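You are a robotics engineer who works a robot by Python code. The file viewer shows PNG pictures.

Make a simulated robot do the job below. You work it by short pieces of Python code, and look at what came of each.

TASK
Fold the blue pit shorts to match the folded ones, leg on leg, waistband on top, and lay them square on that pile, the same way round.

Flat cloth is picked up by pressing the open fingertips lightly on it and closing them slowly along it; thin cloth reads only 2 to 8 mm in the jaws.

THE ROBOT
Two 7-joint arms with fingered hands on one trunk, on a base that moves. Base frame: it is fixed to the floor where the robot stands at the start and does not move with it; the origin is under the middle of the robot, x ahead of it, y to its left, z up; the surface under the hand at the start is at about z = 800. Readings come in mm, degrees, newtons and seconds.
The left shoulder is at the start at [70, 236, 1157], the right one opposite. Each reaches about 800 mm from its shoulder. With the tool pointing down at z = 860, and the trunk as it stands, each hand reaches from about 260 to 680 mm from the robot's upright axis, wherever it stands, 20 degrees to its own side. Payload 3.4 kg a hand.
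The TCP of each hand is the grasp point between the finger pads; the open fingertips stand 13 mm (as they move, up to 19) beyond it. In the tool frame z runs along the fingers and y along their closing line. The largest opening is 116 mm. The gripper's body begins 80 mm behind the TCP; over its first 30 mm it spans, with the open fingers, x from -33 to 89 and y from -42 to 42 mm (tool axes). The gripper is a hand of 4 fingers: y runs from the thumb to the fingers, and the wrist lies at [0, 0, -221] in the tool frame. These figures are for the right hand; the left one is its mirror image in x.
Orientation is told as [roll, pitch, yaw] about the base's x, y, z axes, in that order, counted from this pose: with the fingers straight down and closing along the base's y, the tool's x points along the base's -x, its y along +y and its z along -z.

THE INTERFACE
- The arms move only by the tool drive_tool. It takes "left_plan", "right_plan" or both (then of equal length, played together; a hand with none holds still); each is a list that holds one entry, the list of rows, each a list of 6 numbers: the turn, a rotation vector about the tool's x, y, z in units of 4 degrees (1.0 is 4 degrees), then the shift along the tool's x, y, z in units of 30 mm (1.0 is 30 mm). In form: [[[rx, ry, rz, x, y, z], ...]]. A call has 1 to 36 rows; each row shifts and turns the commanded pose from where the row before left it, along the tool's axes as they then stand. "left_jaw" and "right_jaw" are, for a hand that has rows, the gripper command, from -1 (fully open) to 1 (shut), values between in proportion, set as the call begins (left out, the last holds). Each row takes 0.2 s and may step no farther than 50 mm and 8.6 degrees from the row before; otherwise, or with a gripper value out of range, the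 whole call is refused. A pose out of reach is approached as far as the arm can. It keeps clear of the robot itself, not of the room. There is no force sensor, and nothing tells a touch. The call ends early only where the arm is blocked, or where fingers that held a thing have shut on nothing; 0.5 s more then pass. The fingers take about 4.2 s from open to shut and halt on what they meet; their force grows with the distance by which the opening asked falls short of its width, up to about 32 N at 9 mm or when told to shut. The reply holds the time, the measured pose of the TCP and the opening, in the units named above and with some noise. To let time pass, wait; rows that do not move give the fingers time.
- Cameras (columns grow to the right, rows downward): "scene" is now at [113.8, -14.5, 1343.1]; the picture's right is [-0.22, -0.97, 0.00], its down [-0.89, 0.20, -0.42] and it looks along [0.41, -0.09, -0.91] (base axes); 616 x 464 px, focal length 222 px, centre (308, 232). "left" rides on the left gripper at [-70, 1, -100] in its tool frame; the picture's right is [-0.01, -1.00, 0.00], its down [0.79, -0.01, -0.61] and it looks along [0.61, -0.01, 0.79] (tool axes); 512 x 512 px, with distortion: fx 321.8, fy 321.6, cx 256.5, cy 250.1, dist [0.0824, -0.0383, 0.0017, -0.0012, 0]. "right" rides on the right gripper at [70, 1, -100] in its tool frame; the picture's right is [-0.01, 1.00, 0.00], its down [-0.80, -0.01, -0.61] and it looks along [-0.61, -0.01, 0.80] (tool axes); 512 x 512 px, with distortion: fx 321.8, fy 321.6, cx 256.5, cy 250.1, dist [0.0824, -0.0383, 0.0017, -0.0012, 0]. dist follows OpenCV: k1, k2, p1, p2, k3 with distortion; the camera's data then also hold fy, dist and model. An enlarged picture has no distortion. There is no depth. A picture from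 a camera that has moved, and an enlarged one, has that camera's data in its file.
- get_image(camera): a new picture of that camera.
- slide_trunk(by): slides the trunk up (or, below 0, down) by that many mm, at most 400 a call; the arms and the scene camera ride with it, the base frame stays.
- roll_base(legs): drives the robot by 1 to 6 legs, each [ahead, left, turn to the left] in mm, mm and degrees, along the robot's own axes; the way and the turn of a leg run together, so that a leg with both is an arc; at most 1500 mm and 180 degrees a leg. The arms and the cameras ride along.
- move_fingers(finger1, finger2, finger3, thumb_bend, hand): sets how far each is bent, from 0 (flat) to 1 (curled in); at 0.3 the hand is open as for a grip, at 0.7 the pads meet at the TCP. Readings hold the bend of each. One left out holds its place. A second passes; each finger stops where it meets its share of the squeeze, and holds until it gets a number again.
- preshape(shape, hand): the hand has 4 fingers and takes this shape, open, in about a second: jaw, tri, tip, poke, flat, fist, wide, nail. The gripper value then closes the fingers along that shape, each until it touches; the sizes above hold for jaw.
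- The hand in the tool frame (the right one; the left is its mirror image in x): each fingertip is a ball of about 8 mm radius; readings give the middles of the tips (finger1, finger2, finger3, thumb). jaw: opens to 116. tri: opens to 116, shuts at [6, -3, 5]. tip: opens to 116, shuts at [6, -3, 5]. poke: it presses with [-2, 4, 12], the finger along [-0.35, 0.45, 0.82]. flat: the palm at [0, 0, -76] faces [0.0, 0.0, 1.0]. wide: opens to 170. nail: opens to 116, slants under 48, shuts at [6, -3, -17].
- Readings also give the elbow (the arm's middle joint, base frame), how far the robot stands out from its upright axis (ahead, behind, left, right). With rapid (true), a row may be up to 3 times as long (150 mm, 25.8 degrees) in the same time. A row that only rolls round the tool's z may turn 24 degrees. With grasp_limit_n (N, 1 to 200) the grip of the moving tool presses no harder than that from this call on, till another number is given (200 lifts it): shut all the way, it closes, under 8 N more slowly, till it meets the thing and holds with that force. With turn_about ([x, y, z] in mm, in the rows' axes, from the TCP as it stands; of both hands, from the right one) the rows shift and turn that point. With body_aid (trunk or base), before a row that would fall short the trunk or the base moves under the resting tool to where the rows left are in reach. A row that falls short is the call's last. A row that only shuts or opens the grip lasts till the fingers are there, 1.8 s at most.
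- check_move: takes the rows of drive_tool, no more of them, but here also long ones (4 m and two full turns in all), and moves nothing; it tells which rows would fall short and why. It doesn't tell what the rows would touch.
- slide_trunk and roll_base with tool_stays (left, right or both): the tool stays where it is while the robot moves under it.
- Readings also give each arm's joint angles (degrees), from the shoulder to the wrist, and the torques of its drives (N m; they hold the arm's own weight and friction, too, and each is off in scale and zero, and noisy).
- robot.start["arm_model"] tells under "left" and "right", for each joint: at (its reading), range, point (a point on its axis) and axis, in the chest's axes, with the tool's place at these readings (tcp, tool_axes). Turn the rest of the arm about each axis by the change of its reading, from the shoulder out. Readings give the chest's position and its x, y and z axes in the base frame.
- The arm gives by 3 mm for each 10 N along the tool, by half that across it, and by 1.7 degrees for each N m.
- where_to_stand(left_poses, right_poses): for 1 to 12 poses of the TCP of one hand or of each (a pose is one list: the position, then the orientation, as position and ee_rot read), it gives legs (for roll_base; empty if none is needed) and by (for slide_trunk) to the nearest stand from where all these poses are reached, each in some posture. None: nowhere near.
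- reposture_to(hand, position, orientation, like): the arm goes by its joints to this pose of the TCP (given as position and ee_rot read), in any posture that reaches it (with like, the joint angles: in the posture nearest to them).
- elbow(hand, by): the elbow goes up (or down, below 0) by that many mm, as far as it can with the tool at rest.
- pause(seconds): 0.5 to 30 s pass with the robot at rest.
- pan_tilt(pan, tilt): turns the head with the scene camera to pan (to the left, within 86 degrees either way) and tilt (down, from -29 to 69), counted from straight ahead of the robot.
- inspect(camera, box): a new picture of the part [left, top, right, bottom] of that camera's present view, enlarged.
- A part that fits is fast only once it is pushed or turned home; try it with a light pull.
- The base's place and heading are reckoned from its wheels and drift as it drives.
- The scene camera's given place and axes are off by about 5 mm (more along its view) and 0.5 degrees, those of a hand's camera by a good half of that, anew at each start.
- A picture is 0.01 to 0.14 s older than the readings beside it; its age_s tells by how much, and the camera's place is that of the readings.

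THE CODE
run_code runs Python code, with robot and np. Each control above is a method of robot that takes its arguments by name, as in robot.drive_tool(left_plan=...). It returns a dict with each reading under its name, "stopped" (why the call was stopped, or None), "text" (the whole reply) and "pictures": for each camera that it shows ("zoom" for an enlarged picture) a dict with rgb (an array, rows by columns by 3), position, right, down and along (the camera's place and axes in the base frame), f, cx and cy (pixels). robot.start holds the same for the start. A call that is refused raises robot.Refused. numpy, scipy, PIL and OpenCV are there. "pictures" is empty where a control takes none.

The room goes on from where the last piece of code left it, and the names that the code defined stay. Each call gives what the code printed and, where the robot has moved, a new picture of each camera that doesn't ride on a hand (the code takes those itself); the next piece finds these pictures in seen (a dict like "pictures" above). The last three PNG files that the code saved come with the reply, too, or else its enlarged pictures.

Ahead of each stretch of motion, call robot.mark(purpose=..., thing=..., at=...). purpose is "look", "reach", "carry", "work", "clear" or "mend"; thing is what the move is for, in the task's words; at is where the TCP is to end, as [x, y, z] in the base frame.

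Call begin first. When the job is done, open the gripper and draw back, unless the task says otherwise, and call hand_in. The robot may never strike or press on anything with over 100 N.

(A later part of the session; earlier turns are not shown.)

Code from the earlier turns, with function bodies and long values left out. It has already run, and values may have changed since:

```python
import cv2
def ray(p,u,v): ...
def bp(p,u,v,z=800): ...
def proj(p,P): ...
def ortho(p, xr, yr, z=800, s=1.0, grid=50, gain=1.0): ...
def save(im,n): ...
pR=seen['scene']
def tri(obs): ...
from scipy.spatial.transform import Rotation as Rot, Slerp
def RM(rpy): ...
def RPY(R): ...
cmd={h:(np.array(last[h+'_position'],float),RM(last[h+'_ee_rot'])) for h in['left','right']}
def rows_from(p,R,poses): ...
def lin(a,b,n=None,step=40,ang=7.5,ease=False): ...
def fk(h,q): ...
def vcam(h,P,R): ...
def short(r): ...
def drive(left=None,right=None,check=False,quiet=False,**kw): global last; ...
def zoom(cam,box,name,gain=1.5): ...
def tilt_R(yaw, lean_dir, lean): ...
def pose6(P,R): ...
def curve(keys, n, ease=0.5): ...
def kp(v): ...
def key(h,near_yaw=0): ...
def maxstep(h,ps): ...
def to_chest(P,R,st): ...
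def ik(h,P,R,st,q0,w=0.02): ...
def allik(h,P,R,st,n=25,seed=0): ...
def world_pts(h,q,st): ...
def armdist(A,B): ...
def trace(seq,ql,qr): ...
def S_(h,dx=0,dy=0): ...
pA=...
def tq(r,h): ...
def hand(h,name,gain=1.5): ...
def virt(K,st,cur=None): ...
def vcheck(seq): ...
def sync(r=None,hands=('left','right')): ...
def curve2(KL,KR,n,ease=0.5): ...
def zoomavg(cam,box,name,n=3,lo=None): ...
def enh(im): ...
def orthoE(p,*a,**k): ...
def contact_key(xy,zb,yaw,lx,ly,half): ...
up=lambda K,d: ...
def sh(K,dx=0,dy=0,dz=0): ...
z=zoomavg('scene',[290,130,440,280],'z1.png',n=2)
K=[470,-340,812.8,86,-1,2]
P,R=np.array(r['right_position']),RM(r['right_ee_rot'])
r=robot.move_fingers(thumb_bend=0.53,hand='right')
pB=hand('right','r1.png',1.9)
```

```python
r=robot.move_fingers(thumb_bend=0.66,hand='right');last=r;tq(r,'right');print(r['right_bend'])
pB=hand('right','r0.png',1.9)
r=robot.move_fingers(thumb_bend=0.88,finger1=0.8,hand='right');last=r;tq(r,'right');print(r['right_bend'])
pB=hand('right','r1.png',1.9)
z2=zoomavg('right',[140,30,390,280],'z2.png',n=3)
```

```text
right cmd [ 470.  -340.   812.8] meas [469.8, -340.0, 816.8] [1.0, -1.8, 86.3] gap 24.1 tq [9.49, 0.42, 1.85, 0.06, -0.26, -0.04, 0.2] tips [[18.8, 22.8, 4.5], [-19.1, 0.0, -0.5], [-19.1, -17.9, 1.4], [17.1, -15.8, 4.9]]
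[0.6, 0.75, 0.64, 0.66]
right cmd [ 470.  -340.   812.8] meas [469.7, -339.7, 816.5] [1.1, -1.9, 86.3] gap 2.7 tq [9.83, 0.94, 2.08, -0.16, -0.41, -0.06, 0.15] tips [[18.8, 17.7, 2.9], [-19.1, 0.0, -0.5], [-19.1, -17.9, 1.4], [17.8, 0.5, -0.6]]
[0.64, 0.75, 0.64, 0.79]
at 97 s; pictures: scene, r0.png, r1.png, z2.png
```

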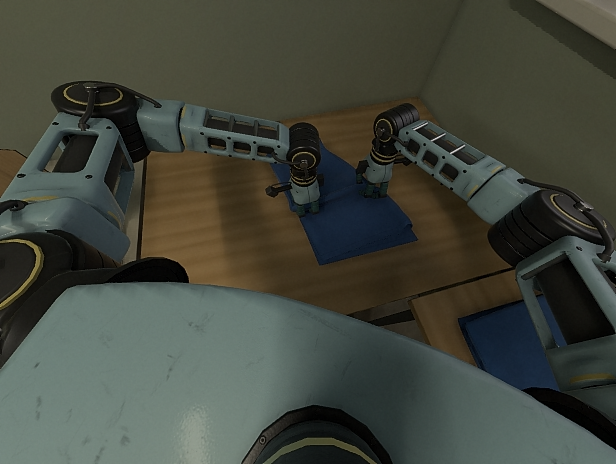

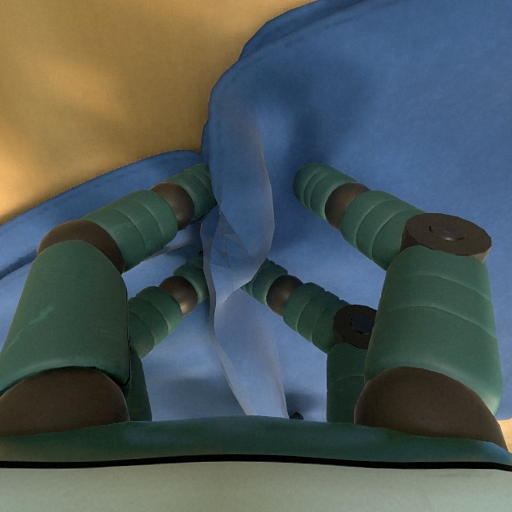

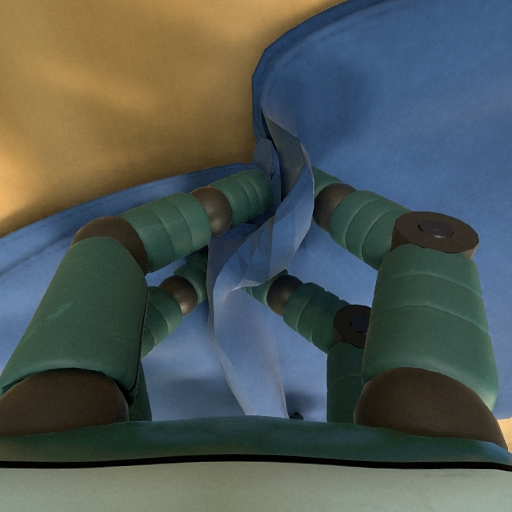

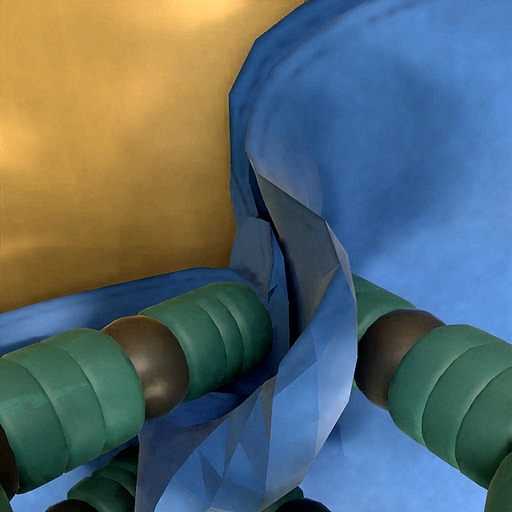

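```python
robot.mark(purpose="work",thing="lift the cross fold so the blue pit shorts fold double",at=[468,-338,876])
pl,pr=curve2([key('left',90),[460,-146,876,92.5,0,0]],[key('right',90),[468,-337,876,90,0,0]],7,0.8)
r=drive(left=pl,right=pr,quiet=True);tq(r,'left');tq(r,'right')
pD=hand('left','l0.png');pB=hand('right','r0.png',1.9)
z=zoomavg('scene',[250,120,440,290],'z1.png',n=2)
```

```text
left cmd [ 460. -146.  876.] meas [460.4, -147.5, 876.8] [-0.2, -0.1, 92.7] gap 9.5 tq [10.67, -0.95, 8.29, -0.69, -0.19, 0.25, -0.05] tips [[-19.1, 4.6, 4.4], [19.8, 7.1, 3.9], [19.2, -11.4, 4.3], [-17.8, -12.6, 4.2]]
right cmd [ 468. -337.  876.] meas [468.1, -337.0, 876.9] [0.1, 0.0, 90.1] gap 2.5 tq [13.36, -0.28, 4.0, 0.33, -0.05, -0.02, 0.12] tips [[18.8, 17.7, 2.9], [-19.1, 0.0, -0.5], [-19.1, -17.9, 1.4], [18.2, 1.4, -1.5]]
at 99 s; pictures: scene, l0.png, r0.png, z1.png
```

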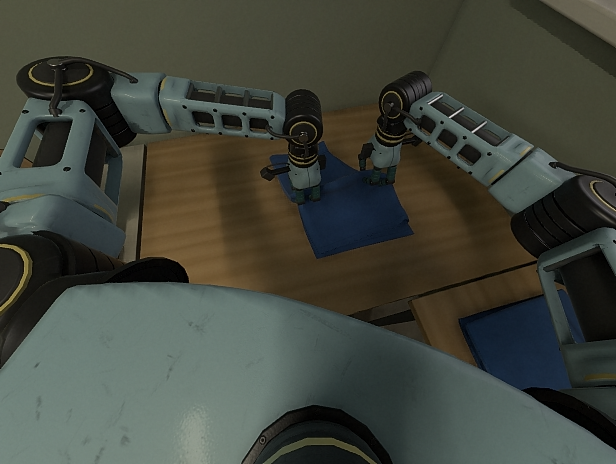

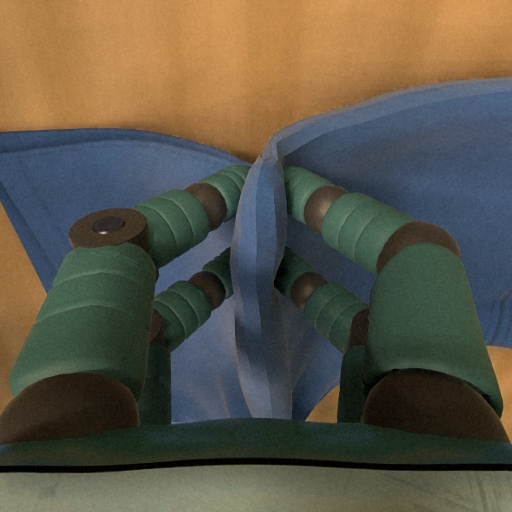

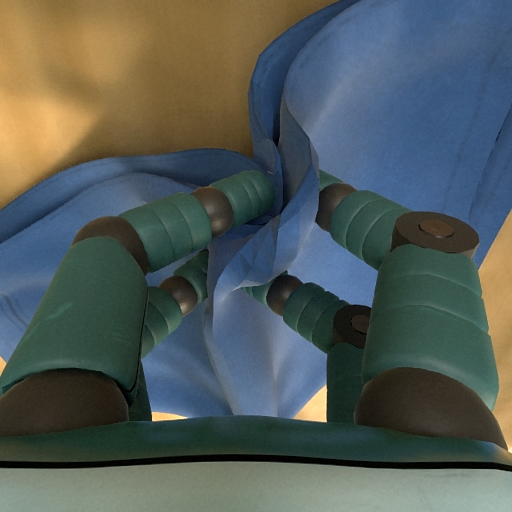

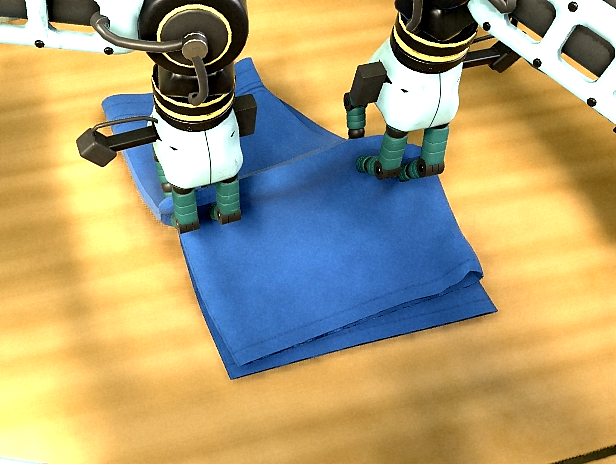

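```python
a=pR['rgb'][105:175,500:570];b=pR['rgb'][70:140,230:300]
im=np.hstack([cv2.resize(x,None,fx=7,fy=7,interpolation=cv2.INTER_CUBIC) for x in(b,a)])
save(np.clip(im*1.7,0,255).astype(np.uint8),'z1.png')
def bpy(p,u,v,y):
    d=ray(p,u,v);o=np.array(p['position']);return o+d*(y-o[1])/d[1]
print('wall foot',[bp(pR,u,v,800) for u,v in[(239,179),(300,200),(531,280)]])
```

```text
wall foot [array([ 836.6, -706.5,  800. ]), array([ 500.8, -711.7,  800. ]), array([-300.7, -722. ,  800. ])]
at 99 s; pictures: z1.png
```

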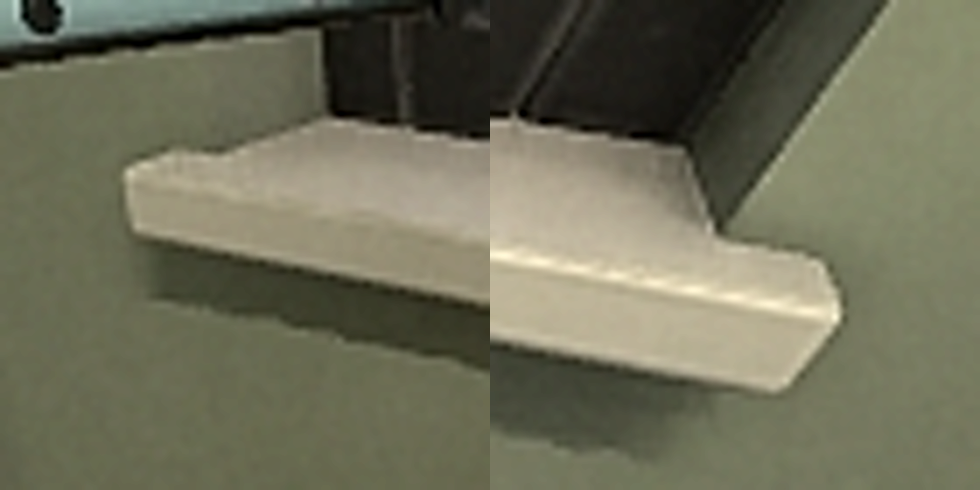

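```python
f=lambda x,y:(500+(x-490)/7-0.43,105+y/7-0.43)
B=bpy(pR,*f(822,260),-722);Fr=bp(pR,*f(842,315),B[2]);Fb=bpy(pR,*f(785,392),Fr[1]);print(B,Fr,Fb)
f=lambda x,y:(230+x/7-0.43,70+y/7-0.43)
B=bpy(pR,*f(175,150),-715);Fr=bp(pR,*f(124,175),B[2]);Fb=bpy(pR,*f(134,232),Fr[1]);print(B,Fr,Fb)
S2=(33.5,-31,-32.7,0)
def ride(K,a,b):
    P,R=virt(K,a,cur=b);return P,R
qL=np.array(last['left_joint angles']);qR=np.array(last['right_joint angles'])
for S3 in[(-20,-10,-80,0),(-30,-10,-90,0),(-30,0,-75,0)]:
  print(S3)
  seq=[(S2,[460,-146,1000,92.5,0,0],[468,-337,1000,90,0,0]),(S2,[440,-130,1120,92.5,10,0],[448,-321,1120,90,10,0]),
   (S3,[45,-500,1130,2,0,-25],[-146,-505,1130,0,0,-25]),(S3,[45,-655,1105,2,0,-60],[-146,-660,1105,0,0,-60]),(S3,[42,-560,960,2,0,-50],[-149,-565,960,0,0,-50]),(S3,[40,-440,850,2,0,-50],[-151,-440,850,0,0,-50])]
  ql,qr=qL,qR
  for s in seq: ql,qr=trace([s],ql,qr)
```

```text
[-108.3 -722.  1174.2] [-107.3 -678.9 1174.2] [-108.3 -678.9 1151.2]
[ 667.2 -715.  1178.7] [ 659.1 -669.8 1178.7] [ 658.8 -669.8 1155.8]
(-20, -10, -80, 0)
(-32.7, 0) L [101.  44. -91. 111. -80.  94. 103.] 0 [ 488.  157. 1198.] R [ 89.   9. -76.  66. -96. 102.  23.] 0 [ 184. -429. 1160.] d 191
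(-32.7, 0) L [115.  41. -83. 113. -73. 106. 109.] 0 [ 473.  155. 1256.] R [ 98.  14. -68.  78. -92. 107.  31.] 0 [ 164. -446. 1207.] d 191
(-80, 0) L [114.  15. -86.  91. -89.  89.  68.] 0 [ 312. -271. 1270.] R [ 94.  52. -61. 116. -98. 110.  69.] 0 [-404. -338. 1186.] d 191
(-80, 0) L [ 106.   12.  -99.   84. -132.   63.   80.] 0 [ 297. -292. 1228.] R [  85.   54.  -74.  113. -143.   78.   68.] 0 [-411. -334. 1149.] d 191
(-80, 0) L [  97.   16. -106.  104. -139.   70.   95.] 0 [ 320. -293. 1182.] R [  72.   62.  -82.  130. -151.   80.   83.] 0 [-439. -303. 1113.] d 191
(-80, 0) L [  84.   15. -118.  120. -160.   83.  115.] 0 [ 317. -292. 1117.] R [ 105.   38. -147.  142. -164.   85.  136.] 9 [-354. -366. 1195.] d 182
(-30, -10, -90, 0)
(-32.7, 0) L [101.  44. -91. 111. -80.  94. 103.] 0 [ 488.  157. 1198.] R [ 89.   9. -76.  66. -96. 102.  23.] 0 [ 184. -429. 1160.] d 191
(-32.7, 0) L [115.  41. -83. 113. -73. 106. 109.] 0 [ 473.  155. 1256.] R [ 98.  14. -68.  78. -92. 107.  31.] 0 [ 164. -446. 1207.] d 191
(-90, 0) L [114.  31. -86. 103. -90.  94.  74.] 0 [ 324. -304. 1262.] R [  95.   35.  -65.  106. -102.  107.   66.] 0 [-400. -316. 1193.] d 191
(-90, 0) L [ 106.   29.  -99.   98. -135.   69.   83.] 0 [ 315. -322. 1223.] R [  88.   36.  -77.  101. -144.   75.   67.] 0 [-403. -317. 1155.] d 191
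(-90, 0) L [  96.   33. -106.  116. -143.   76.   98.] 0 [ 331. -323. 1174.] R [  75.   44.  -85.  119. -151.   79.   80.] 0 [-435. -289. 1105.] d 191
(-90, 0) L [  83.   28. -120.  129. -164.   89.  118.] 0 [ 315. -327. 1112.] R [  98.   31. -136.  134. -164.   81.  127.] 0 [-391. -323. 1173.] d 191
(-30, 0, -75, 0)
(-32.7, 0) L [101.  44. -91. 111. -80.  94. 103.] 0 [ 488.  157. 1198.] R [ 89.   9. -76.  66. -96. 102.  23.] 0 [ 184. -429. 1160.] d 191
(-32.7, 0) L [115.  41. -83. 113. -73. 106. 109.] 0 [ 473.  155. 1256.] R [ 98.  14. -68.  78. -92. 107.  31.] 0 [ 164. -446. 1207.] d 191
(-75, 0) L [114.   9. -87.  83. -89.  87.  63.] 0 [ 295. -243. 1270.] R [ 94.  57. -61. 118. -97. 111.  71.] 0 [-405. -346. 1185.] d 191
(-75, 0) L [ 105.    4.  -99.   75. -130.   58.   75.] 0 [ 276. -264. 1225.] R [  85.   60.  -73.  115. -143.   79.   69.] 0 [-415. -340. 1151.] d 191
(-75, 0) L [  96.   10. -106.   97. -138.   65.   91.] 0 [ 308. -263. 1181.] R [  71.   67.  -82.  132. -151.   80.   85.] 0 [-441. -311. 1119.] d 191
(-75, 0) L [  85.   12. -117.  115. -159.   78.  112.] 0 [ 317. -258. 1120.] R [ 105.   43. -147.  143. -164.   87.  135.] 12 [-355. -375. 1187.] d 179
at 99 s; pictures: none, as the robot has not moved
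```

```python
print('rack post',[bpy(pR,u,v,-690) for u,v in[(536,297),(575,275),(615,250)]], bp(pA,250,93,0),bp(pA,256,95,0))
def boxd(P,lo,hi): return np.linalg.norm(np.maximum(0,np.maximum(np.array(lo)-P,P-np.array(hi))),axis=-1)
def evalstand(st,poses):
    bx,by,h,dz=st;Rz=Rot.from_euler('z',h,degrees=True).as_matrix()
    SL=Rz@[67,236,0]+[bx,by,1157+dz];SR=Rz@[67,-236,0]+[bx,by,1157+dz]
    dl=[];cl=[]
    for KL,KR in poses:
        P,R=kp(KL);dl.append(np.linalg.norm(P-221*R[:,2]-SL))
        P,R=kp(KR);W=P-221*R[:,2];d=np.linalg.norm(W-SR);u=(W-SR)/d
        a=(275**2-305**2+d*d)/(2*d);rr=np.sqrt(max(0,275**2-a*a))
        o=np.cross(u,[0,0,1]);o/=np.linalg.norm(o)
        E=SR+a*u+rr*o
        cl.append(boxd(E,[-1500,-730,0],[-333,-321,2000]))
    C=np.array([Rz[:2,:2]@[sx*130,sy*85]+[bx,by] for sx in(-1,1) for sy in(-1,1)])
    C=np.vstack([C,(C[0]+C[1])/2,(C[1]+C[3])/2,(C[2]+C[3])/2,(C[0]+C[2])/2])
    leg=boxd(C,[175,235],[235,295]).min()-130
    side=min(boxd(C,[-297,-720],[157,-345]).min(),boxd(C,[-1500,-730],[-333,-321]).min())-130
    col=max((Rz[:2,:2]@[x,y])[0]+bx for x in(-230,0) for y in(-100,100))
    return max(dl),min(cl),leg,side,165-col
poses=[([45,-650,1105,2,0,-62],[-146,-655,1105,0,0,-62]),([42,-560,960,2,0,-52],[-149,-565,960,0,0,-52]),([40,-440,850,2,0,-50],[-151,-440,850,0,0,-50]),([45,-540,1125,2,0,-35],[-146,-545,1125,0,0,-35])]
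res=[]
for bx in range(-60,81,10):
  for by in range(-40,141,10):
    for h in range(-100,-54,5):
        e=evalstand((bx,by,h,0),poses)
        res.append((min((570-e[0])*2,e[1]-70,e[2]+15,e[3],e[4]),bx,by,h,*np.round(e)))
res.sort(reverse=True)
for x in res[:12]:print(np.array(x))
```

```text
rack post [array([-326. , -690. ,  772.2]), array([-334.8, -690. ,  893.1]), array([-337.4, -690. ,  992.9])] [-330.  -341.7    0. ] [-333.1 -319.7    0. ]
[ 35. -60. 140. -90. 546. 124.  20. 225. 125.]
[ 35. -60. 130. -90. 537. 112.  20. 215. 125.]
[ 32.3 -60.  120.  -90.  527.  102.   20.  205.  125. ]
[ 25. -50. 140. -90. 549. 124.  10. 225. 115.]
[ 25. -50. 130. -90. 539. 113.  10. 215. 115.]
[ 25. -50. 120. -90. 530. 104.  10. 205. 115.]
[ 25. -50. 110. -90. 520.  95.  10. 195. 115.]
[ 24.6 -60.  100.  -95.  487.  103.   10.  178.  105. ]
[ 24. -60. 130. -85. 558.  95.  32. 208. 125.]
[ 24. -60. 110. -95. 496. 112.   9. 188. 105.]
[ 24. -60. 140. -95. 525. 148.   9. 218. 105.]
[ 24. -60. 130. -95. 515. 140.   9. 208. 105.]
at 99 s; pictures: none, as the robot has not moved
```

```python
def pair(c,ang,z,lean,d=191,dzR=0):
    # c: midpoint; ang: world heading the pair faces; left hand at +90 deg from it
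    a=np.radians(ang);f=np.array([np.cos(a),np.sin(a)]);l=np.array([-f[1],f[0]])
    L=np.array(c)+l*d/2;Rr=np.array(c)-l*d/2
    return [*L,z,ang+90,*(lean*f)],[*Rr,z+dzR,ang+87.5,*(lean*f)]
k1=pair((464,-241.5),2.4,960,0);k2=pair((468,-245),0,1060,6);k3=pair((490,-290),-22,1118,15);k4=pair((500,-305),-32.7,1125,18)
pl,pr=curve2([key('left',90),k1[0],k2[0],k3[0],k4[0]],[key('right',90),k1[1],k2[1],k3[1],k4[1]],22,0.7)
print([round(np.linalg.norm(a[0]-b[0]),1) for a,b in zip(pl,pr)],maxstep('left',pl),maxstep('right',pr))
r=drive(left=pl,right=pr,check=True)
if 'every row' in r['text']:
    robot.mark(purpose="carry",thing="blue pit shorts, folded double",at=k4[1][:3])
    r=drive(left=pl,right=pr);tq(r,'left');tq(r,'right');print(r['left_elbow'],r['right_elbow'],r['stands out'])
    pD=hand('left','l0.png');pB=hand('right','r0.png',1.9)
    z=zoomavg('scene',[270,40,470,280],'z1.png',n=2)
```

```text
[np.float64(191.1), np.float64(191.1), np.float64(191.1), np.float64(191.1), np.float64(191.0), np.float64(191.0), np.float64(191.0), np.float64(191.0), np.float64(191.0), np.float64(191.0), np.float64(191.0), np.float64(190.6), np.float64(190.2), np.float64(190.2), np.float64(190.6), np.float64(191.0), np.float64(190.9), np.float64(190.8), np.float64(190.9), np.float64(190.9), np.float64(191.0), np.float64(191.0)] (np.float64(4.8), np.float64(25.5)) (np.float64(4.8), np.float64(25.4))
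every row is in reach
left fingertips at the last pose, as now bent (base frame): [[558.0, -208.0, 1120.0], [536.0, -239.0, 1119.0], [550.0, -249.0, 1125.0], [572.0, -219.0, 1126.0]]
right fingertips at the last pose, as now bent (base frame): [[424.0, -392.0, 1116.0], [459.0, -370.0, 1126.0], [474.0, -380.0, 1129.0], [437.0, -399.0, 1126.0]]
t 104.5 stopped None
left [550.6, -226.9, 1125.1] [-17.9, -0.2, 57.3] gap 9.5 q [110.1, 31.1, -84.4, 87.9, -88.7, 96.9, 57.1]
right [448.3, -386.0, 1125.3] [-18.0, -0.5, 55.0] gap 2.3 q [104.3, 22.6, -76.5, 83.4, -95.1, 101.6, 62.0]
base [29.5, -28.8, -32.7] chest [34.5, -31.9, 1156.4]
left cmd [ 551.6 -224.6 1125. ] meas [550.6, -226.9, 1125.1] [-17.9, -0.2, 57.3] gap 9.5 tq [12.49, -0.26, 8.13, -2.07, -0.46, 0.09, -0.07] tips [[-19.1, 4.6, 4.4], [19.2, 7.4, 3.0], [19.2, -11.4, 4.3], [-19.7, -12.9, 4.3]]
right cmd [ 448.4 -385.4 1125. ] meas [448.3, -386.0, 1125.3] [-18.0, -0.5, 55.0] gap 2.3 tq [12.08, 0.75, 4.16, -0.94, -0.42, -0.13, 0.12] tips [[18.8, 17.7, 2.9], [-19.3, -1.2, -0.9], [-19.1, -17.9, 1.4], [18.2, 1.4, -1.5]]
[477.0, 102.0, 1245.0] [131.0, -470.0, 1228.0] [590.0, 260.0, 420.0, 390.0]
at 106 s; pictures: scene, l0.png, r0.png, z1.png
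```

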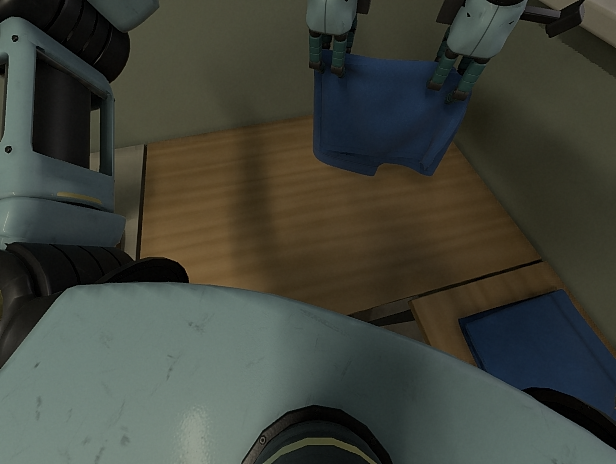

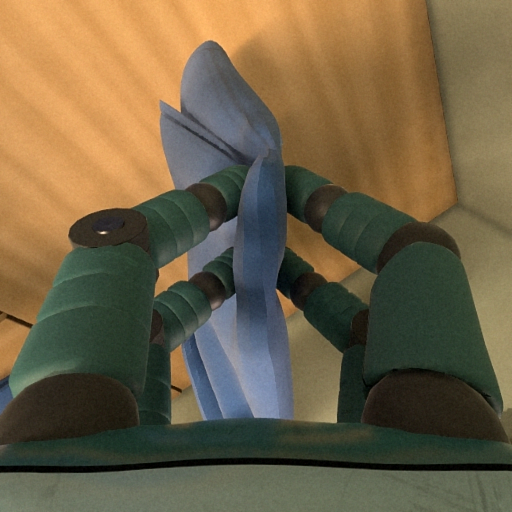

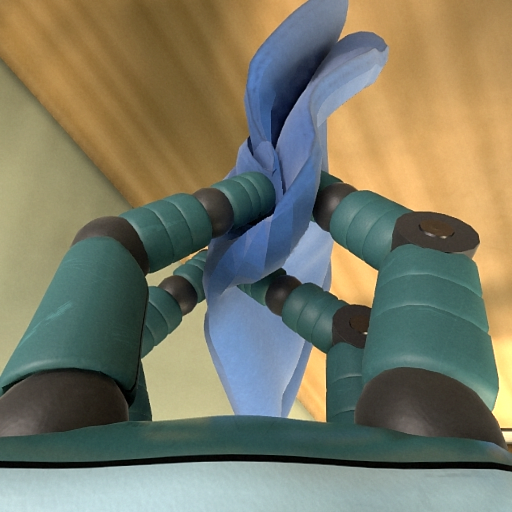

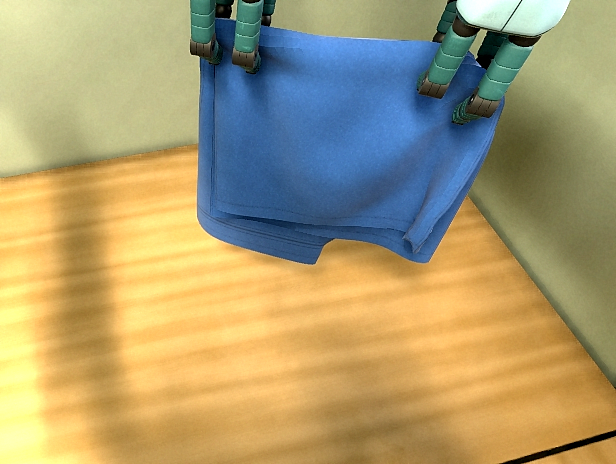

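```python
r=robot.elbow(hand='right',by=100);last=r;short(r);print(r['right_elbow'],r['stands out'])
b0=np.array(r['robot x, y, heading'])
def rz2(a): a=np.radians(a);return np.array([[np.cos(a),-np.sin(a)],[np.sin(a),np.cos(a)]])
Er=rz2(-b0[2])@(np.array(r['right_elbow'][:2])-b0[:2]);print(Er,np.linalg.norm(Er))
def leg_for(b0,b1):
    th=np.radians(b1[2]-b0[2]);d=rz2(-b0[2])@(np.array(b1[:2])-b0[:2])
    V=np.array([[np.sin(th)/th,-(1-np.cos(th))/th],[(1-np.cos(th))/th,np.sin(th)/th]])
    return np.r_[np.linalg.solve(V,d),b1[2]-b0[2]]
def along(b0,leg,t):
    th=np.radians(leg[2])*t
    V=np.array([[np.sin(th)/th,-(1-np.cos(th))/th],[(1-np.cos(th))/th,np.sin(th)/th]])
    return np.r_[b0[:2]+rz2(b0[2])@V@leg[:2]*t,b0[2]+leg[2]*t]
leg=leg_for(b0,[-68,118,-90]);print(leg)
for t in np.linspace(.1,1,10):
    b=along(b0,leg,t);E=b[:2]+rz2(b[2])@Er
    C=np.array([rz2(b[2])@[sx*130,sy*85]+b[:2] for sx in(-1,0,1) for sy in(-1,1)])
    print(b,E,round(boxd(E,[-1500,-730],[-333,-321])),'leg',round(boxd(C,[175,235],[235,295]).min()-130),'side',round(boxd(C,[-1500,-730],[157,-330]).min()-130))
```

```text
t 107.7 stopped None
left [550.7, -226.9, 1124.9] [-17.9, -0.2, 57.3] gap 9.5 q [110.0, 31.1, -84.4, 87.9, -88.7, 96.8, 57.1]
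right [448.4, -385.9, 1125.3] [-17.9, -0.5, 54.9] gap 2.3 q [132.0, 20.1, -114.2, 83.3, -65.6, 78.4, 58.2]
base [29.5, -28.8, -32.7] chest [34.4, -31.9, 1157.0]
[96.0, -436.0, 1326.0] [590.0, 260.0, 420.0, 380.0]
[ 275.9 -306.7] 412.59434072706324
[-183.1  -15.8  -57.3]
[ 13.7 -19.4 -38.4] [  39.2 -431.2] 372 leg 87 side 33
[ -1.1  -8.6 -44.2] [ -16.8 -420.8] 316 leg 87 side 40
[-14.7   3.8 -49.9] [ -71.6 -404.9] 261 leg 86 side 50
[-27.1  17.4 -55.6] [-124.4 -383.6] 209 leg 85 side 62
[-38.   32.2 -61.4] [-174.9 -357.1] 158 leg 76 side 77
[-47.4  47.9 -67.1] [-222.4 -325.7] 111 leg 68 side 95
[-55.1  64.6 -72.8] [-266.6 -289.7] 73 leg 59 side 115
[-61.2  81.9 -78.5] [-307.  -249.5] 76 leg 49 side 138
[-65.5  99.8 -84.3] [-343.2 -205.4] 116 leg 39 side 162
[-68. 118. -90.] [-374.7 -157.9] 163 leg 28 side 188
at 108 s; pictures: scene
```

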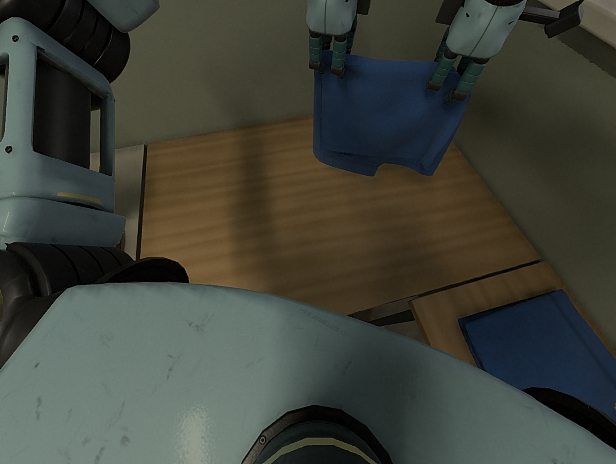

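```python
b1=np.array([-42,122,-65.]);b2=np.array([-66,124,-90.])
legs=[leg_for(b0,b1),leg_for(b1,b2)];print(legs)
m=[]
for s,leg in((b0,legs[0]),(b1,legs[1])):
  for t in np.linspace(.1,1,10):
    b=along(s,leg,t);E=b[:2]+rz2(b[2])@Er
    C=np.array([rz2(b[2])@[sx*130,sy*85]+b[:2] for sx in(-1,0,1) for sy in(-1,1)])
    m.append([boxd(E,[-1500,-730],[-333,-321]),boxd(C,[175,235],[235,295]).min()-130])
print(np.min(m,0))
if np.min(m,0)[0]>105:
    robot.mark(purpose="carry",thing="blue pit shorts to the pile",at=[-160,-420,1125])
    robot.pan_tilt(pan=0,tilt=48)
    r=robot.roll_base(legs=[[float(x) for x in l] for l in legs]);last=r;print(r['text']);sync()
    pD=hand('left','l0.png');pB=hand('right','r0.png',1.9)
```

```text
[array([-162.7,   46. ,  -32.3]), array([ -7.2, -23.2, -25. ])]
[111.9  26. ]
t: 112.9
left_position: [48.9, -419.0, 1125.2]
left_ee_rot: [-17.9, -0.2, -0.2]
left_finger_gap: 9.5
left_shape: jaw
left_bend: [0.72, 0.71, 0.68, 0.65]
left_fingertips: [[-19.1, 4.6, 4.4], [18.8, 6.8, 4.0], [19.2, -11.4, 4.3], [-18.8, -12.8, 2.8]]
left_joint angles: [110.1, 31.2, -84.4, 88.0, -88.7, 96.8, 57.0]
left_joint torques: [12.71, -0.46, 8.23, -1.69, -0.54, 0.05, -0.07]
left_elbow: [287.0, -180.0, 1245.0]
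right_position: [-141.0, -418.5, 1125.4]
right_ee_rot: [-17.9, -0.5, -2.5]
right_finger_gap: 2.2
right_shape: fingers
right_bend: [0.63, 0.75, 0.64, 0.82]
right_fingertips: [[18.8, 17.7, 2.9], [-19.3, -1.2, -0.9], [-19.1, -17.9, 1.4], [17.2, 1.3, -1.9]]
right_joint angles: [131.9, 20.1, -114.1, 83.3, -65.7, 78.5, 58.1]
right_joint torques: [11.87, 1.36, 3.6, -3.29, -0.39, -0.15, 0.13]
right_elbow: [-372.0, -148.0, 1326.0]
trunk travel left (down, up): [-664.0, 276.0]
robot x, y, heading: [-63.3, 124.5, -90.4]
stands out: [590.0, 260.0, 420.0, 380.0]
chest position: [-64.9, 121.0, 1157.1]
chest axes: [[-0.0067, -1.0, -0.0036], [1.0, -0.0067, 0.0001], [-0.0001, -0.0036, 1.0]]
head pan, tilt: [-0.1, 48.1]
at 114 s; pictures: scene, l0.png, r0.png
```

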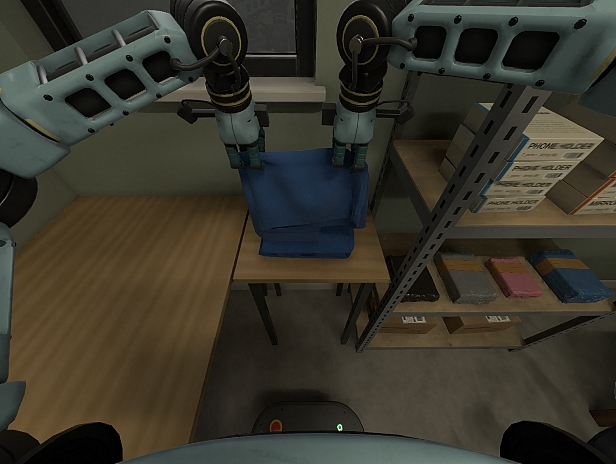

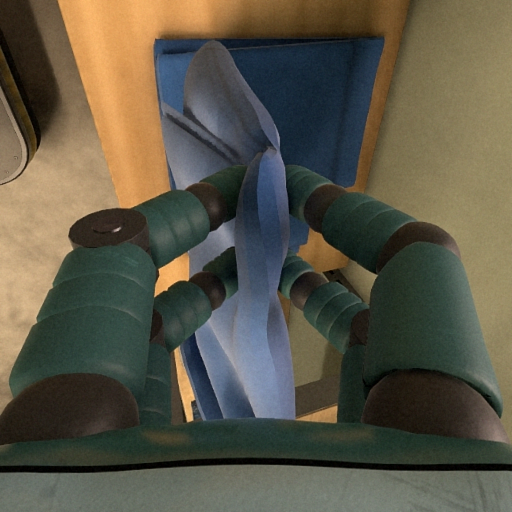

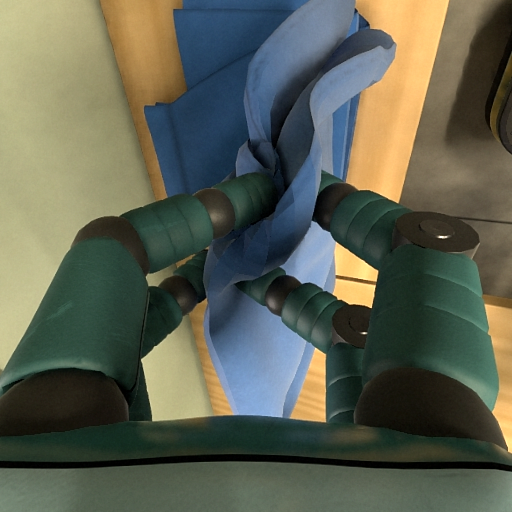

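```python
pS=robot.get_image(camera='scene')['pictures']['scene']
z=zoomavg('scene',[220,135,400,290],'z1.png',n=3)
zl=zoomavg('left',[140,20,400,200],'z2.png',n=3)
print('L: waist centre',bp(pD,383,38,821),'fold centre top',bp(pD,161,55,819),'fold centre low',bp(pD,155,40,806))
print('R: waist outer',bp(pB,145,105,821),'hem outer',bp(pB,174,9,817))
print('table',bp(pS,234,280,800),bp(pS,389,280,800),bp(pS,372,215,800))
print('sill',tri([(pS,325,91),(pR,549.9,149.6)]),bpy(pS,325,101,-680))
save(orthoE(pD,(-250,160),(-740,-330),z=821,s=2,grid=20),'o1.png')
```

```text
L: waist centre [  82.6 -676.2  821. ] fold centre top [  72.9 -415.2  819. ] fold centre low [  84.5 -412.4  806. ]
R: waist outer [-107.2 -675.7  821. ] hem outer [-205.7 -609.9  817. ]
table [ 143.3 -331.5  800. ] [-300.  -327.8  800. ] [-304.9 -595.1  800. ]
sill (array([-118.4, -711.7, 1164.7]), [array([-0.1,  0.4]), array([ 0.4, -0.5])]) [-117.5 -680.  1150.7]
at 114 s; pictures: z1.png, z2.png, o1.png
```

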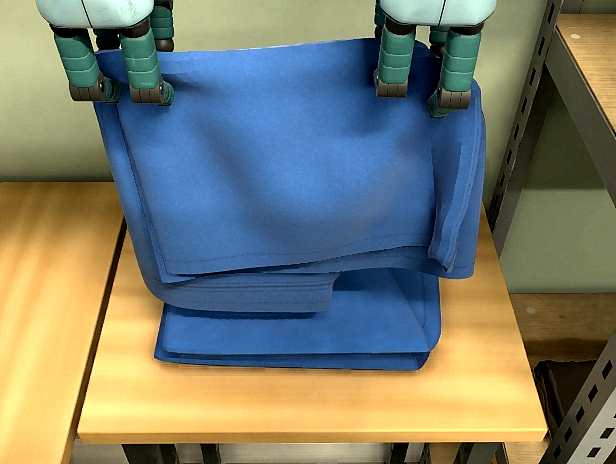

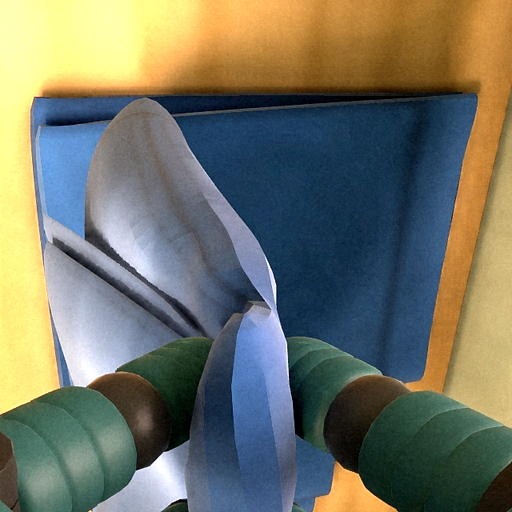

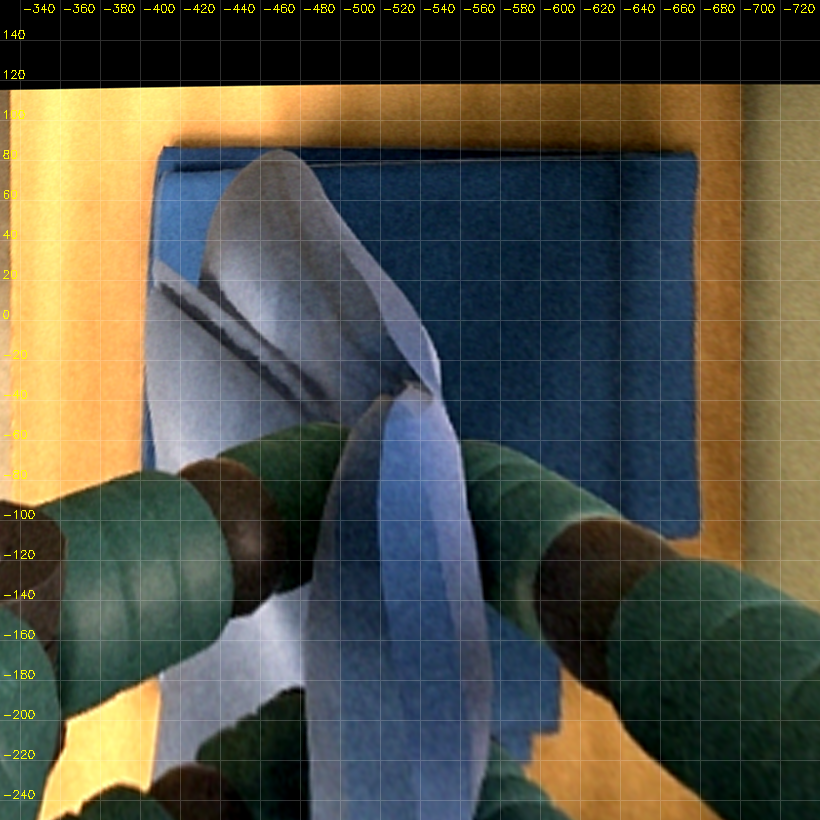

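```python
def elev(p,xr,zr,y,s=2,grid=20):
    xs=np.arange(xr[1],xr[0],-1/s);zs=np.arange(zr[1],zr[0],-1/s)
    Z,X=np.meshgrid(zs,xs,indexing='ij')
    uv=np.nan_to_num(proj(p,np.stack([X.ravel(),np.full(X.size,y),Z.ravel()],1)),nan=-100).astype(np.float32)
    im=cv2.remap(enh(p['rgb']),uv[:,0].reshape(X.shape),uv[:,1].reshape(X.shape),cv2.INTER_CUBIC);ov=im.copy()
    for zz in range(zr[0],zr[1],grid):
        r_=int((zr[1]-zz)*s);cv2.line(ov,(0,r_),(im.shape[1],r_),(255,255,255),1)
    for x in range(xr[0],xr[1],grid):
        c=int((xr[1]-x)*s);cv2.line(ov,(c,0),(c,im.shape[0]),(255,255,255),1)
    im=cv2.addWeighted(im,.8,ov,.2,0)
    for zz in range(zr[0],zr[1],grid): cv2.putText(im,str(zz),(2,int((zr[1]-zz)*s)-2),0,.38,(255,0,0),1)
    for x in range(xr[0],xr[1],grid): cv2.putText(im,str(x),(int((xr[1]-x)*s)+2,12),0,.38,(255,0,0),1)
    return im
save(elev(z,(-260,140),(800,1180),-430,s=2.2),'o1.png')
print('hem inner',tri([(z,165,272),(zl,47,232)]))
print('waist centre',tri([(z,155,297),(zl,142,99)]))
print('hem outer near',tri([(z,432,258),(pB,394,47)]))
```

```text
hem inner (array([  50.8, -402.5,  948. ]), [array([-2. ,  1.2]), array([3.2, 4.5])])
waist centre (array([  85. , -464.1,  845.2]), [array([-1.8,  0.9]), array([2.2, 4.1])])
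hem outer near (array([-178.5, -380.7,  984.2]), [array([7.3, 2.4]), array([-6.2, 11.8])])
at 114 s; pictures: o1.png
```

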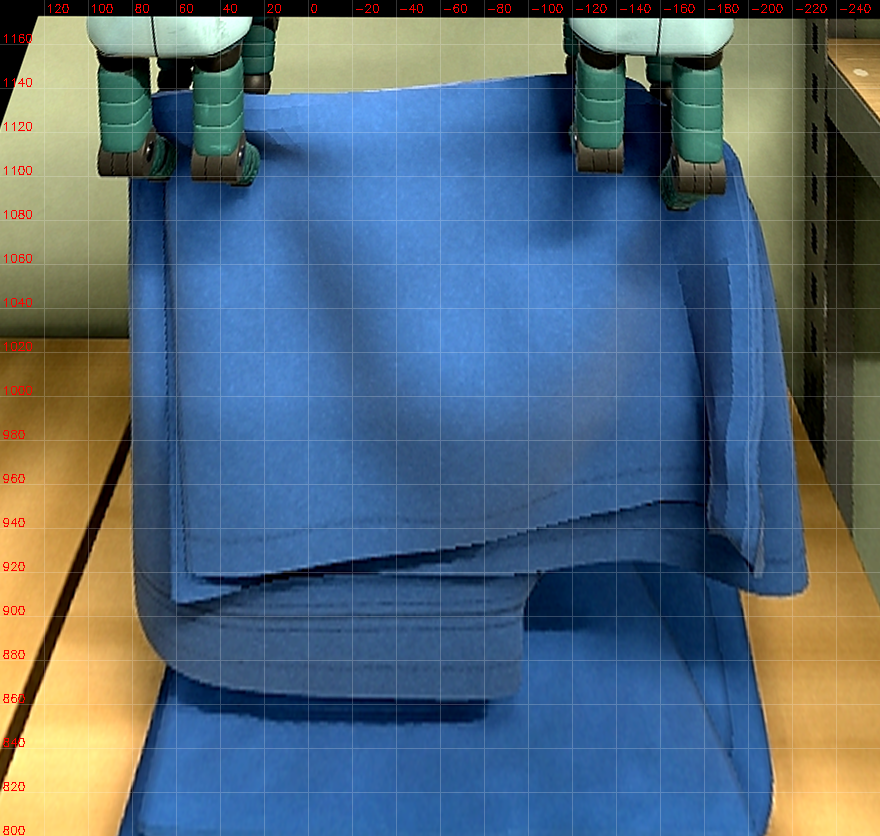

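```python
def pr2(y,zz,lean,x=-49,ang=-89.5,d=190):
    return pair((x,y),ang,zz,lean,d)
a=pr2(-520,1122,38);b=pr2(-615,1100,58)
pl,pr=curve2([key('left'),a[0],b[0]],[key('right'),a[1],b[1]],15,0.9)
print(np.array(b),maxstep('left',pl))
r=drive(left=pl,right=pr,check=True)
if 'every row' in r['text']:
    robot.mark(purpose="carry",thing="blue pit shorts onto the pile",at=b[1][:3])
    r=drive(left=pl,right=pr);print(r['left_elbow'],r['right_elbow'])
    pD=hand('left','l0.png');pB=hand('right','r0.png',1.9)
    z=zoomavg('scene',[220,100,400,270],'z1.png',n=2)
```

```text
[[  46.  -614.2 1100.     0.5    0.5  -58. ]
 [-144.  -615.8 1100.    -2.     0.5  -58. ]] (np.float64(4.0), np.float64(19.7))
every row is in reach
left fingertips at the last pose, as now bent (base frame): [[65.0, -615.0, 1094.0], [27.0, -614.0, 1092.0], [27.0, -623.0, 1107.0], [65.0, -623.0, 1110.0]]
right fingertips at the last pose, as now bent (base frame): [[-161.0, -609.0, 1082.0], [-124.0, -616.0, 1102.0], [-125.0, -627.0, 1115.0], [-161.0, -613.0, 1099.0]]
t 117.5 stopped None
left [46.5, -614.0, 1099.9] [-58.0, -0.1, 0.4] gap 9.7 q [100.2, 24.7, -94.2, 74.2, -131.0, 58.7, 63.8]
right [-143.6, -616.4, 1100.2] [-58.1, -1.9, -0.9] gap 2.3 q [118.7, 11.4, -125.4, 68.9, -110.3, 43.5, 77.6]
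base [-63.3, 124.4, -90.4] chest [-64.5, 120.2, 1156.8]
[258.0, -204.0, 1201.0] [-334.0, -190.0, 1273.0]
at 118 s; pictures: scene, l0.png, r0.png, z1.png
```

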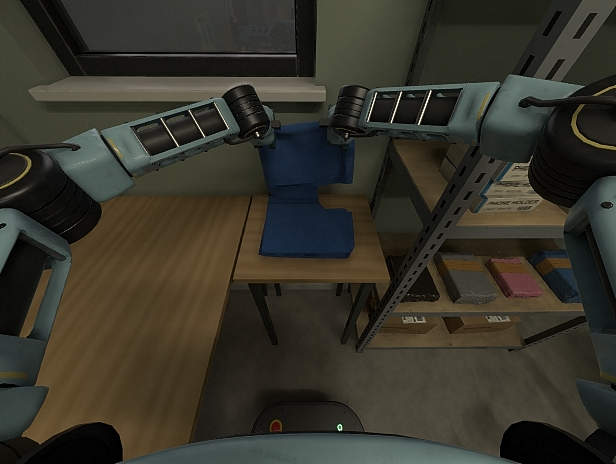

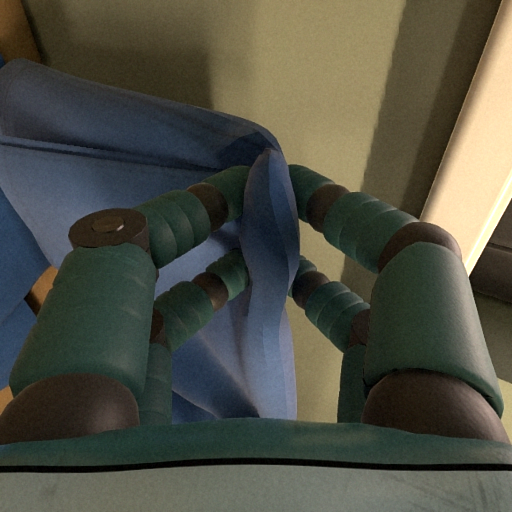

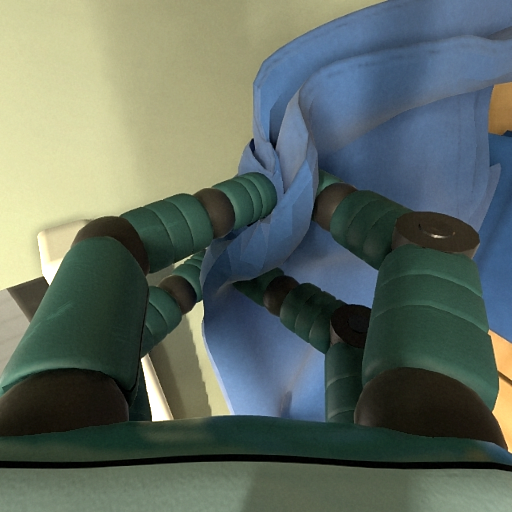

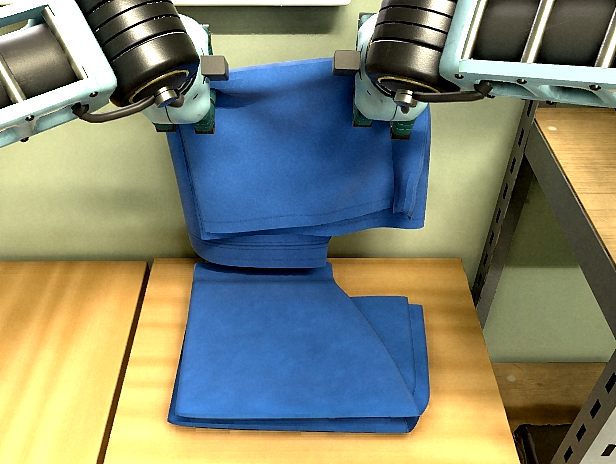

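```python
z=zoomavg('scene',[255,160,365,240],'z1.png',n=3)
zl=zoomavg('left',[0,0,200,260],'z2.png',n=2)
print(proj(pD,[[83,-677,821],[83,-690,840],[83,-660,840],[83,-720,800]]))
print(proj(z,[[83,-677,821],[-108,-678,821],[83,-690,840],[83,-660,840],[-97,-650,840]]))
```

```text
[[ -6.6  48.2]
 [ 24.5  48.8]
 [-18.1  52.3]
 [ 33.1  42.4]]
[[ 71.  213.4]
 [350.6 211.1]
 [ 69.4 179.2]
 [ 64.2 207.4]
 [336.4 215.7]]
at 118 s; pictures: z1.png, z2.png
```

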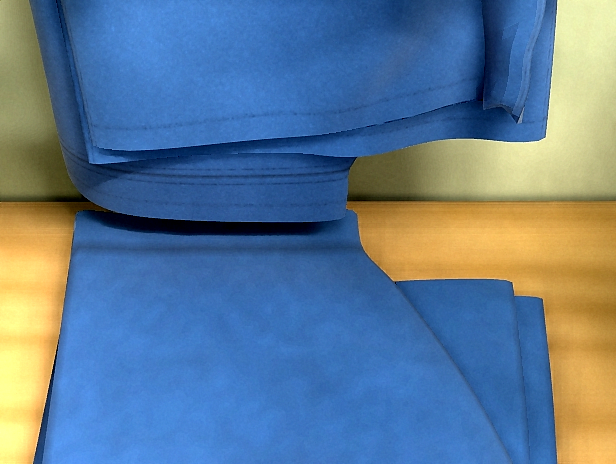

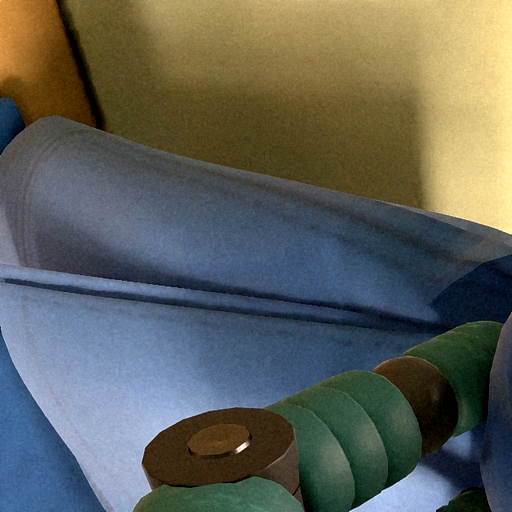

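```python
W=[pr2(-637,1096,58),pr2(-641,1086,58),pr2(-620,1064,56),pr2(-587,1005,54)]
pl,pr=curve2([key('left')]+[w[0] for w in W],[key('right')]+[w[1] for w in W],14,0.5)
r=drive(left=pl,right=pr,check=True)
if 'every row' in r['text']:
    robot.mark(purpose="carry",thing="lay the blue pit shorts on the pile",at=[-144,-432,852])
    r=drive(left=pl,right=pr);print(r['left_elbow'],r['right_elbow'])
    pD=hand('left','l0.png');pB=hand('right','r0.png',1.9)
    z=zoomavg('scene',[235,135,385,270],'z1.png',n=2)
```

```text
every row is in reach
left fingertips at the last pose, as now bent (base frame): [[65.0, -586.0, 1000.0], [27.0, -585.0, 998.0], [27.0, -598.0, 1013.0], [65.0, -597.0, 1014.0]]
right fingertips at the last pose, as now bent (base frame): [[-161.0, -580.0, 988.0], [-124.0, -588.0, 1008.0], [-125.0, -601.0, 1020.0], [-161.0, -584.0, 1004.0]]
t 122.0 stopped None
left [46.1, -585.6, 1004.9] [-54.2, 0.0, 0.5] gap 9.7 q [93.3, 28.0, -98.3, 82.2, -137.7, 57.9, 73.2]
right [-143.4, -587.9, 1005.1] [-54.1, -1.9, -0.9] gap 2.2 q [110.9, 14.6, -125.0, 77.2, -122.8, 45.2, 88.8]
base [-63.3, 124.5, -90.4] chest [-64.5, 120.6, 1157.2]
[272.0, -202.0, 1168.0] [-349.0, -202.0, 1238.0]
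at 122 s; pictures: scene, l0.png, r0.png, z1.png
```

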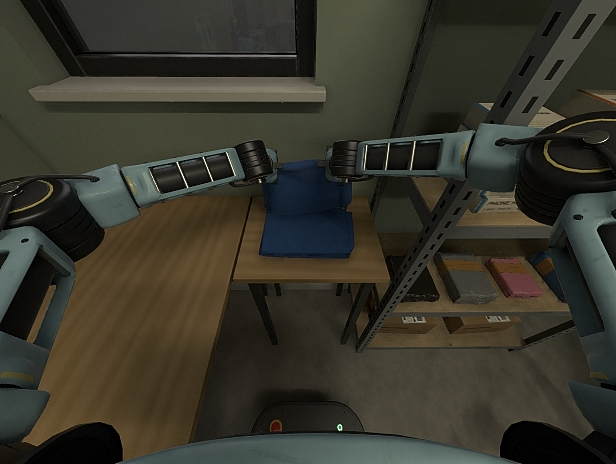

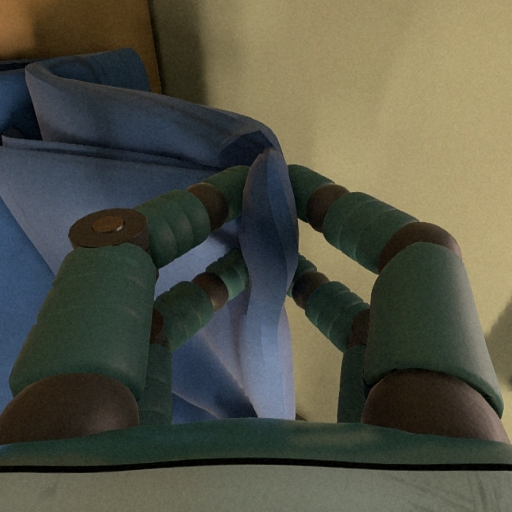

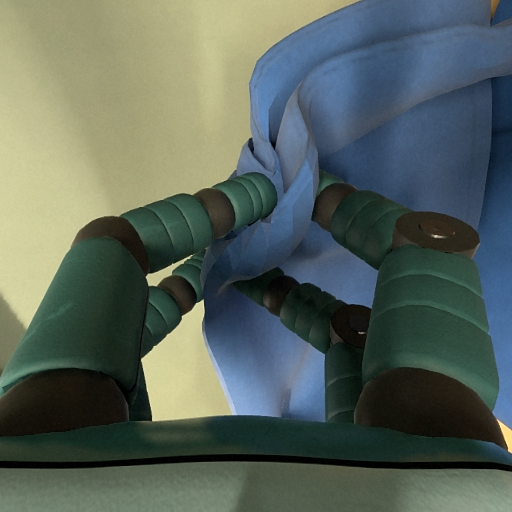

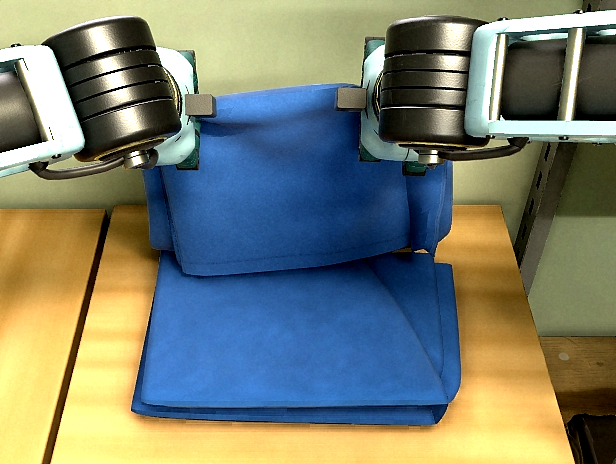

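```python
for zz in(821,830,840):print(zz,'hem inner',bp(z,183,275,zz),'hem mid',bp(z,300,269,zz),'waist end',bp(pD,132,48,zz),'bend',bp(pD,27,66,zz))
print(tri([(z,183,275),(pD,0,170)]), tri([(z,151,246),(pD,27,66)]))
```

```text
821 hem inner [  50.8 -576.4  821. ] hem mid [ -69.2 -584.3  821. ] waist end [  86.8 -682.3  821. ] bend [  81.8 -606.7  821. ]
830 hem inner [  48.9 -567.   830. ] hem mid [ -69.2 -574.8  830. ] waist end [  87.9 -675.6  830. ] bend [  83.1 -602.8  830. ]
840 hem inner [  46.7 -556.6  840. ] hem mid [ -69.1 -564.3  840. ] waist end [  89.  -668.2  840. ] bend [  84.4 -598.6  840. ]
(array([  42.1, -559.8,  842.8]), [array([ 4.7, -4.3]), array([-13.3,  -7.3])]) (array([  84. , -598.8,  840.4]), [array([-0.5,  0.4]), array([1.1, 1. ])])
at 122 s; pictures: none, as the robot has not moved
```

```python
W=[pr2(-622,1012,56),pr2(-622,996,56),pr2(-590,972,55),pr2(-520,915,54),pr2(-462,873,53),pr2(-445,864,53)]
pl,pr=curve2([key('left')]+[w[0] for w in W[:2]],[key('right')]+[w[1] for w in W[:2]],6,0.5)
pl2,pr_2=curve2([w[0] for w in W[1:]],[w[1] for w in W[1:]],15,0.7)
r=drive(left=pl+pl2,right=pr+pr_2,check=True)
if 'every row' in r['text']:
    r=drive(left=pl+pl2,right=pr+pr_2);print(r['left_elbow'],r['right_elbow'])
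    pD=hand('left','l0.png');pB=hand('right','r0.png',1.9)
    z=zoomavg('scene',[235,165,385,290],'z1.png',n=2)
```

```text
every row is in reach
left fingertips at the last pose, as now bent (base frame): [[65.0, -444.0, 859.0], [27.0, -443.0, 857.0], [27.0, -456.0, 871.0], [65.0, -456.0, 873.0]]
right fingertips at the last pose, as now bent (base frame): [[-161.0, -438.0, 847.0], [-124.0, -447.0, 867.0], [-125.0, -459.0, 879.0], [-161.0, -443.0, 863.0]]
t 126.9 stopped None
left [46.1, -444.2, 863.7] [-53.1, 0.2, 0.5] gap 9.7 q [79.1, 37.9, -107.3, 110.5, -164.1, 69.0, 98.8]
right [-143.1, -445.3, 864.5] [-53.2, -2.2, -1.0] gap 2.2 q [98.3, 22.0, -128.3, 106.7, -154.9, 63.8, 119.3]
base [-63.3, 124.5, -90.4] chest [-64.5, 121.5, 1156.8]
[316.0, -174.0, 1105.0] [-385.0, -205.0, 1177.0]
at 127 s; pictures: scene, l0.png, r0.png, z1.png
```

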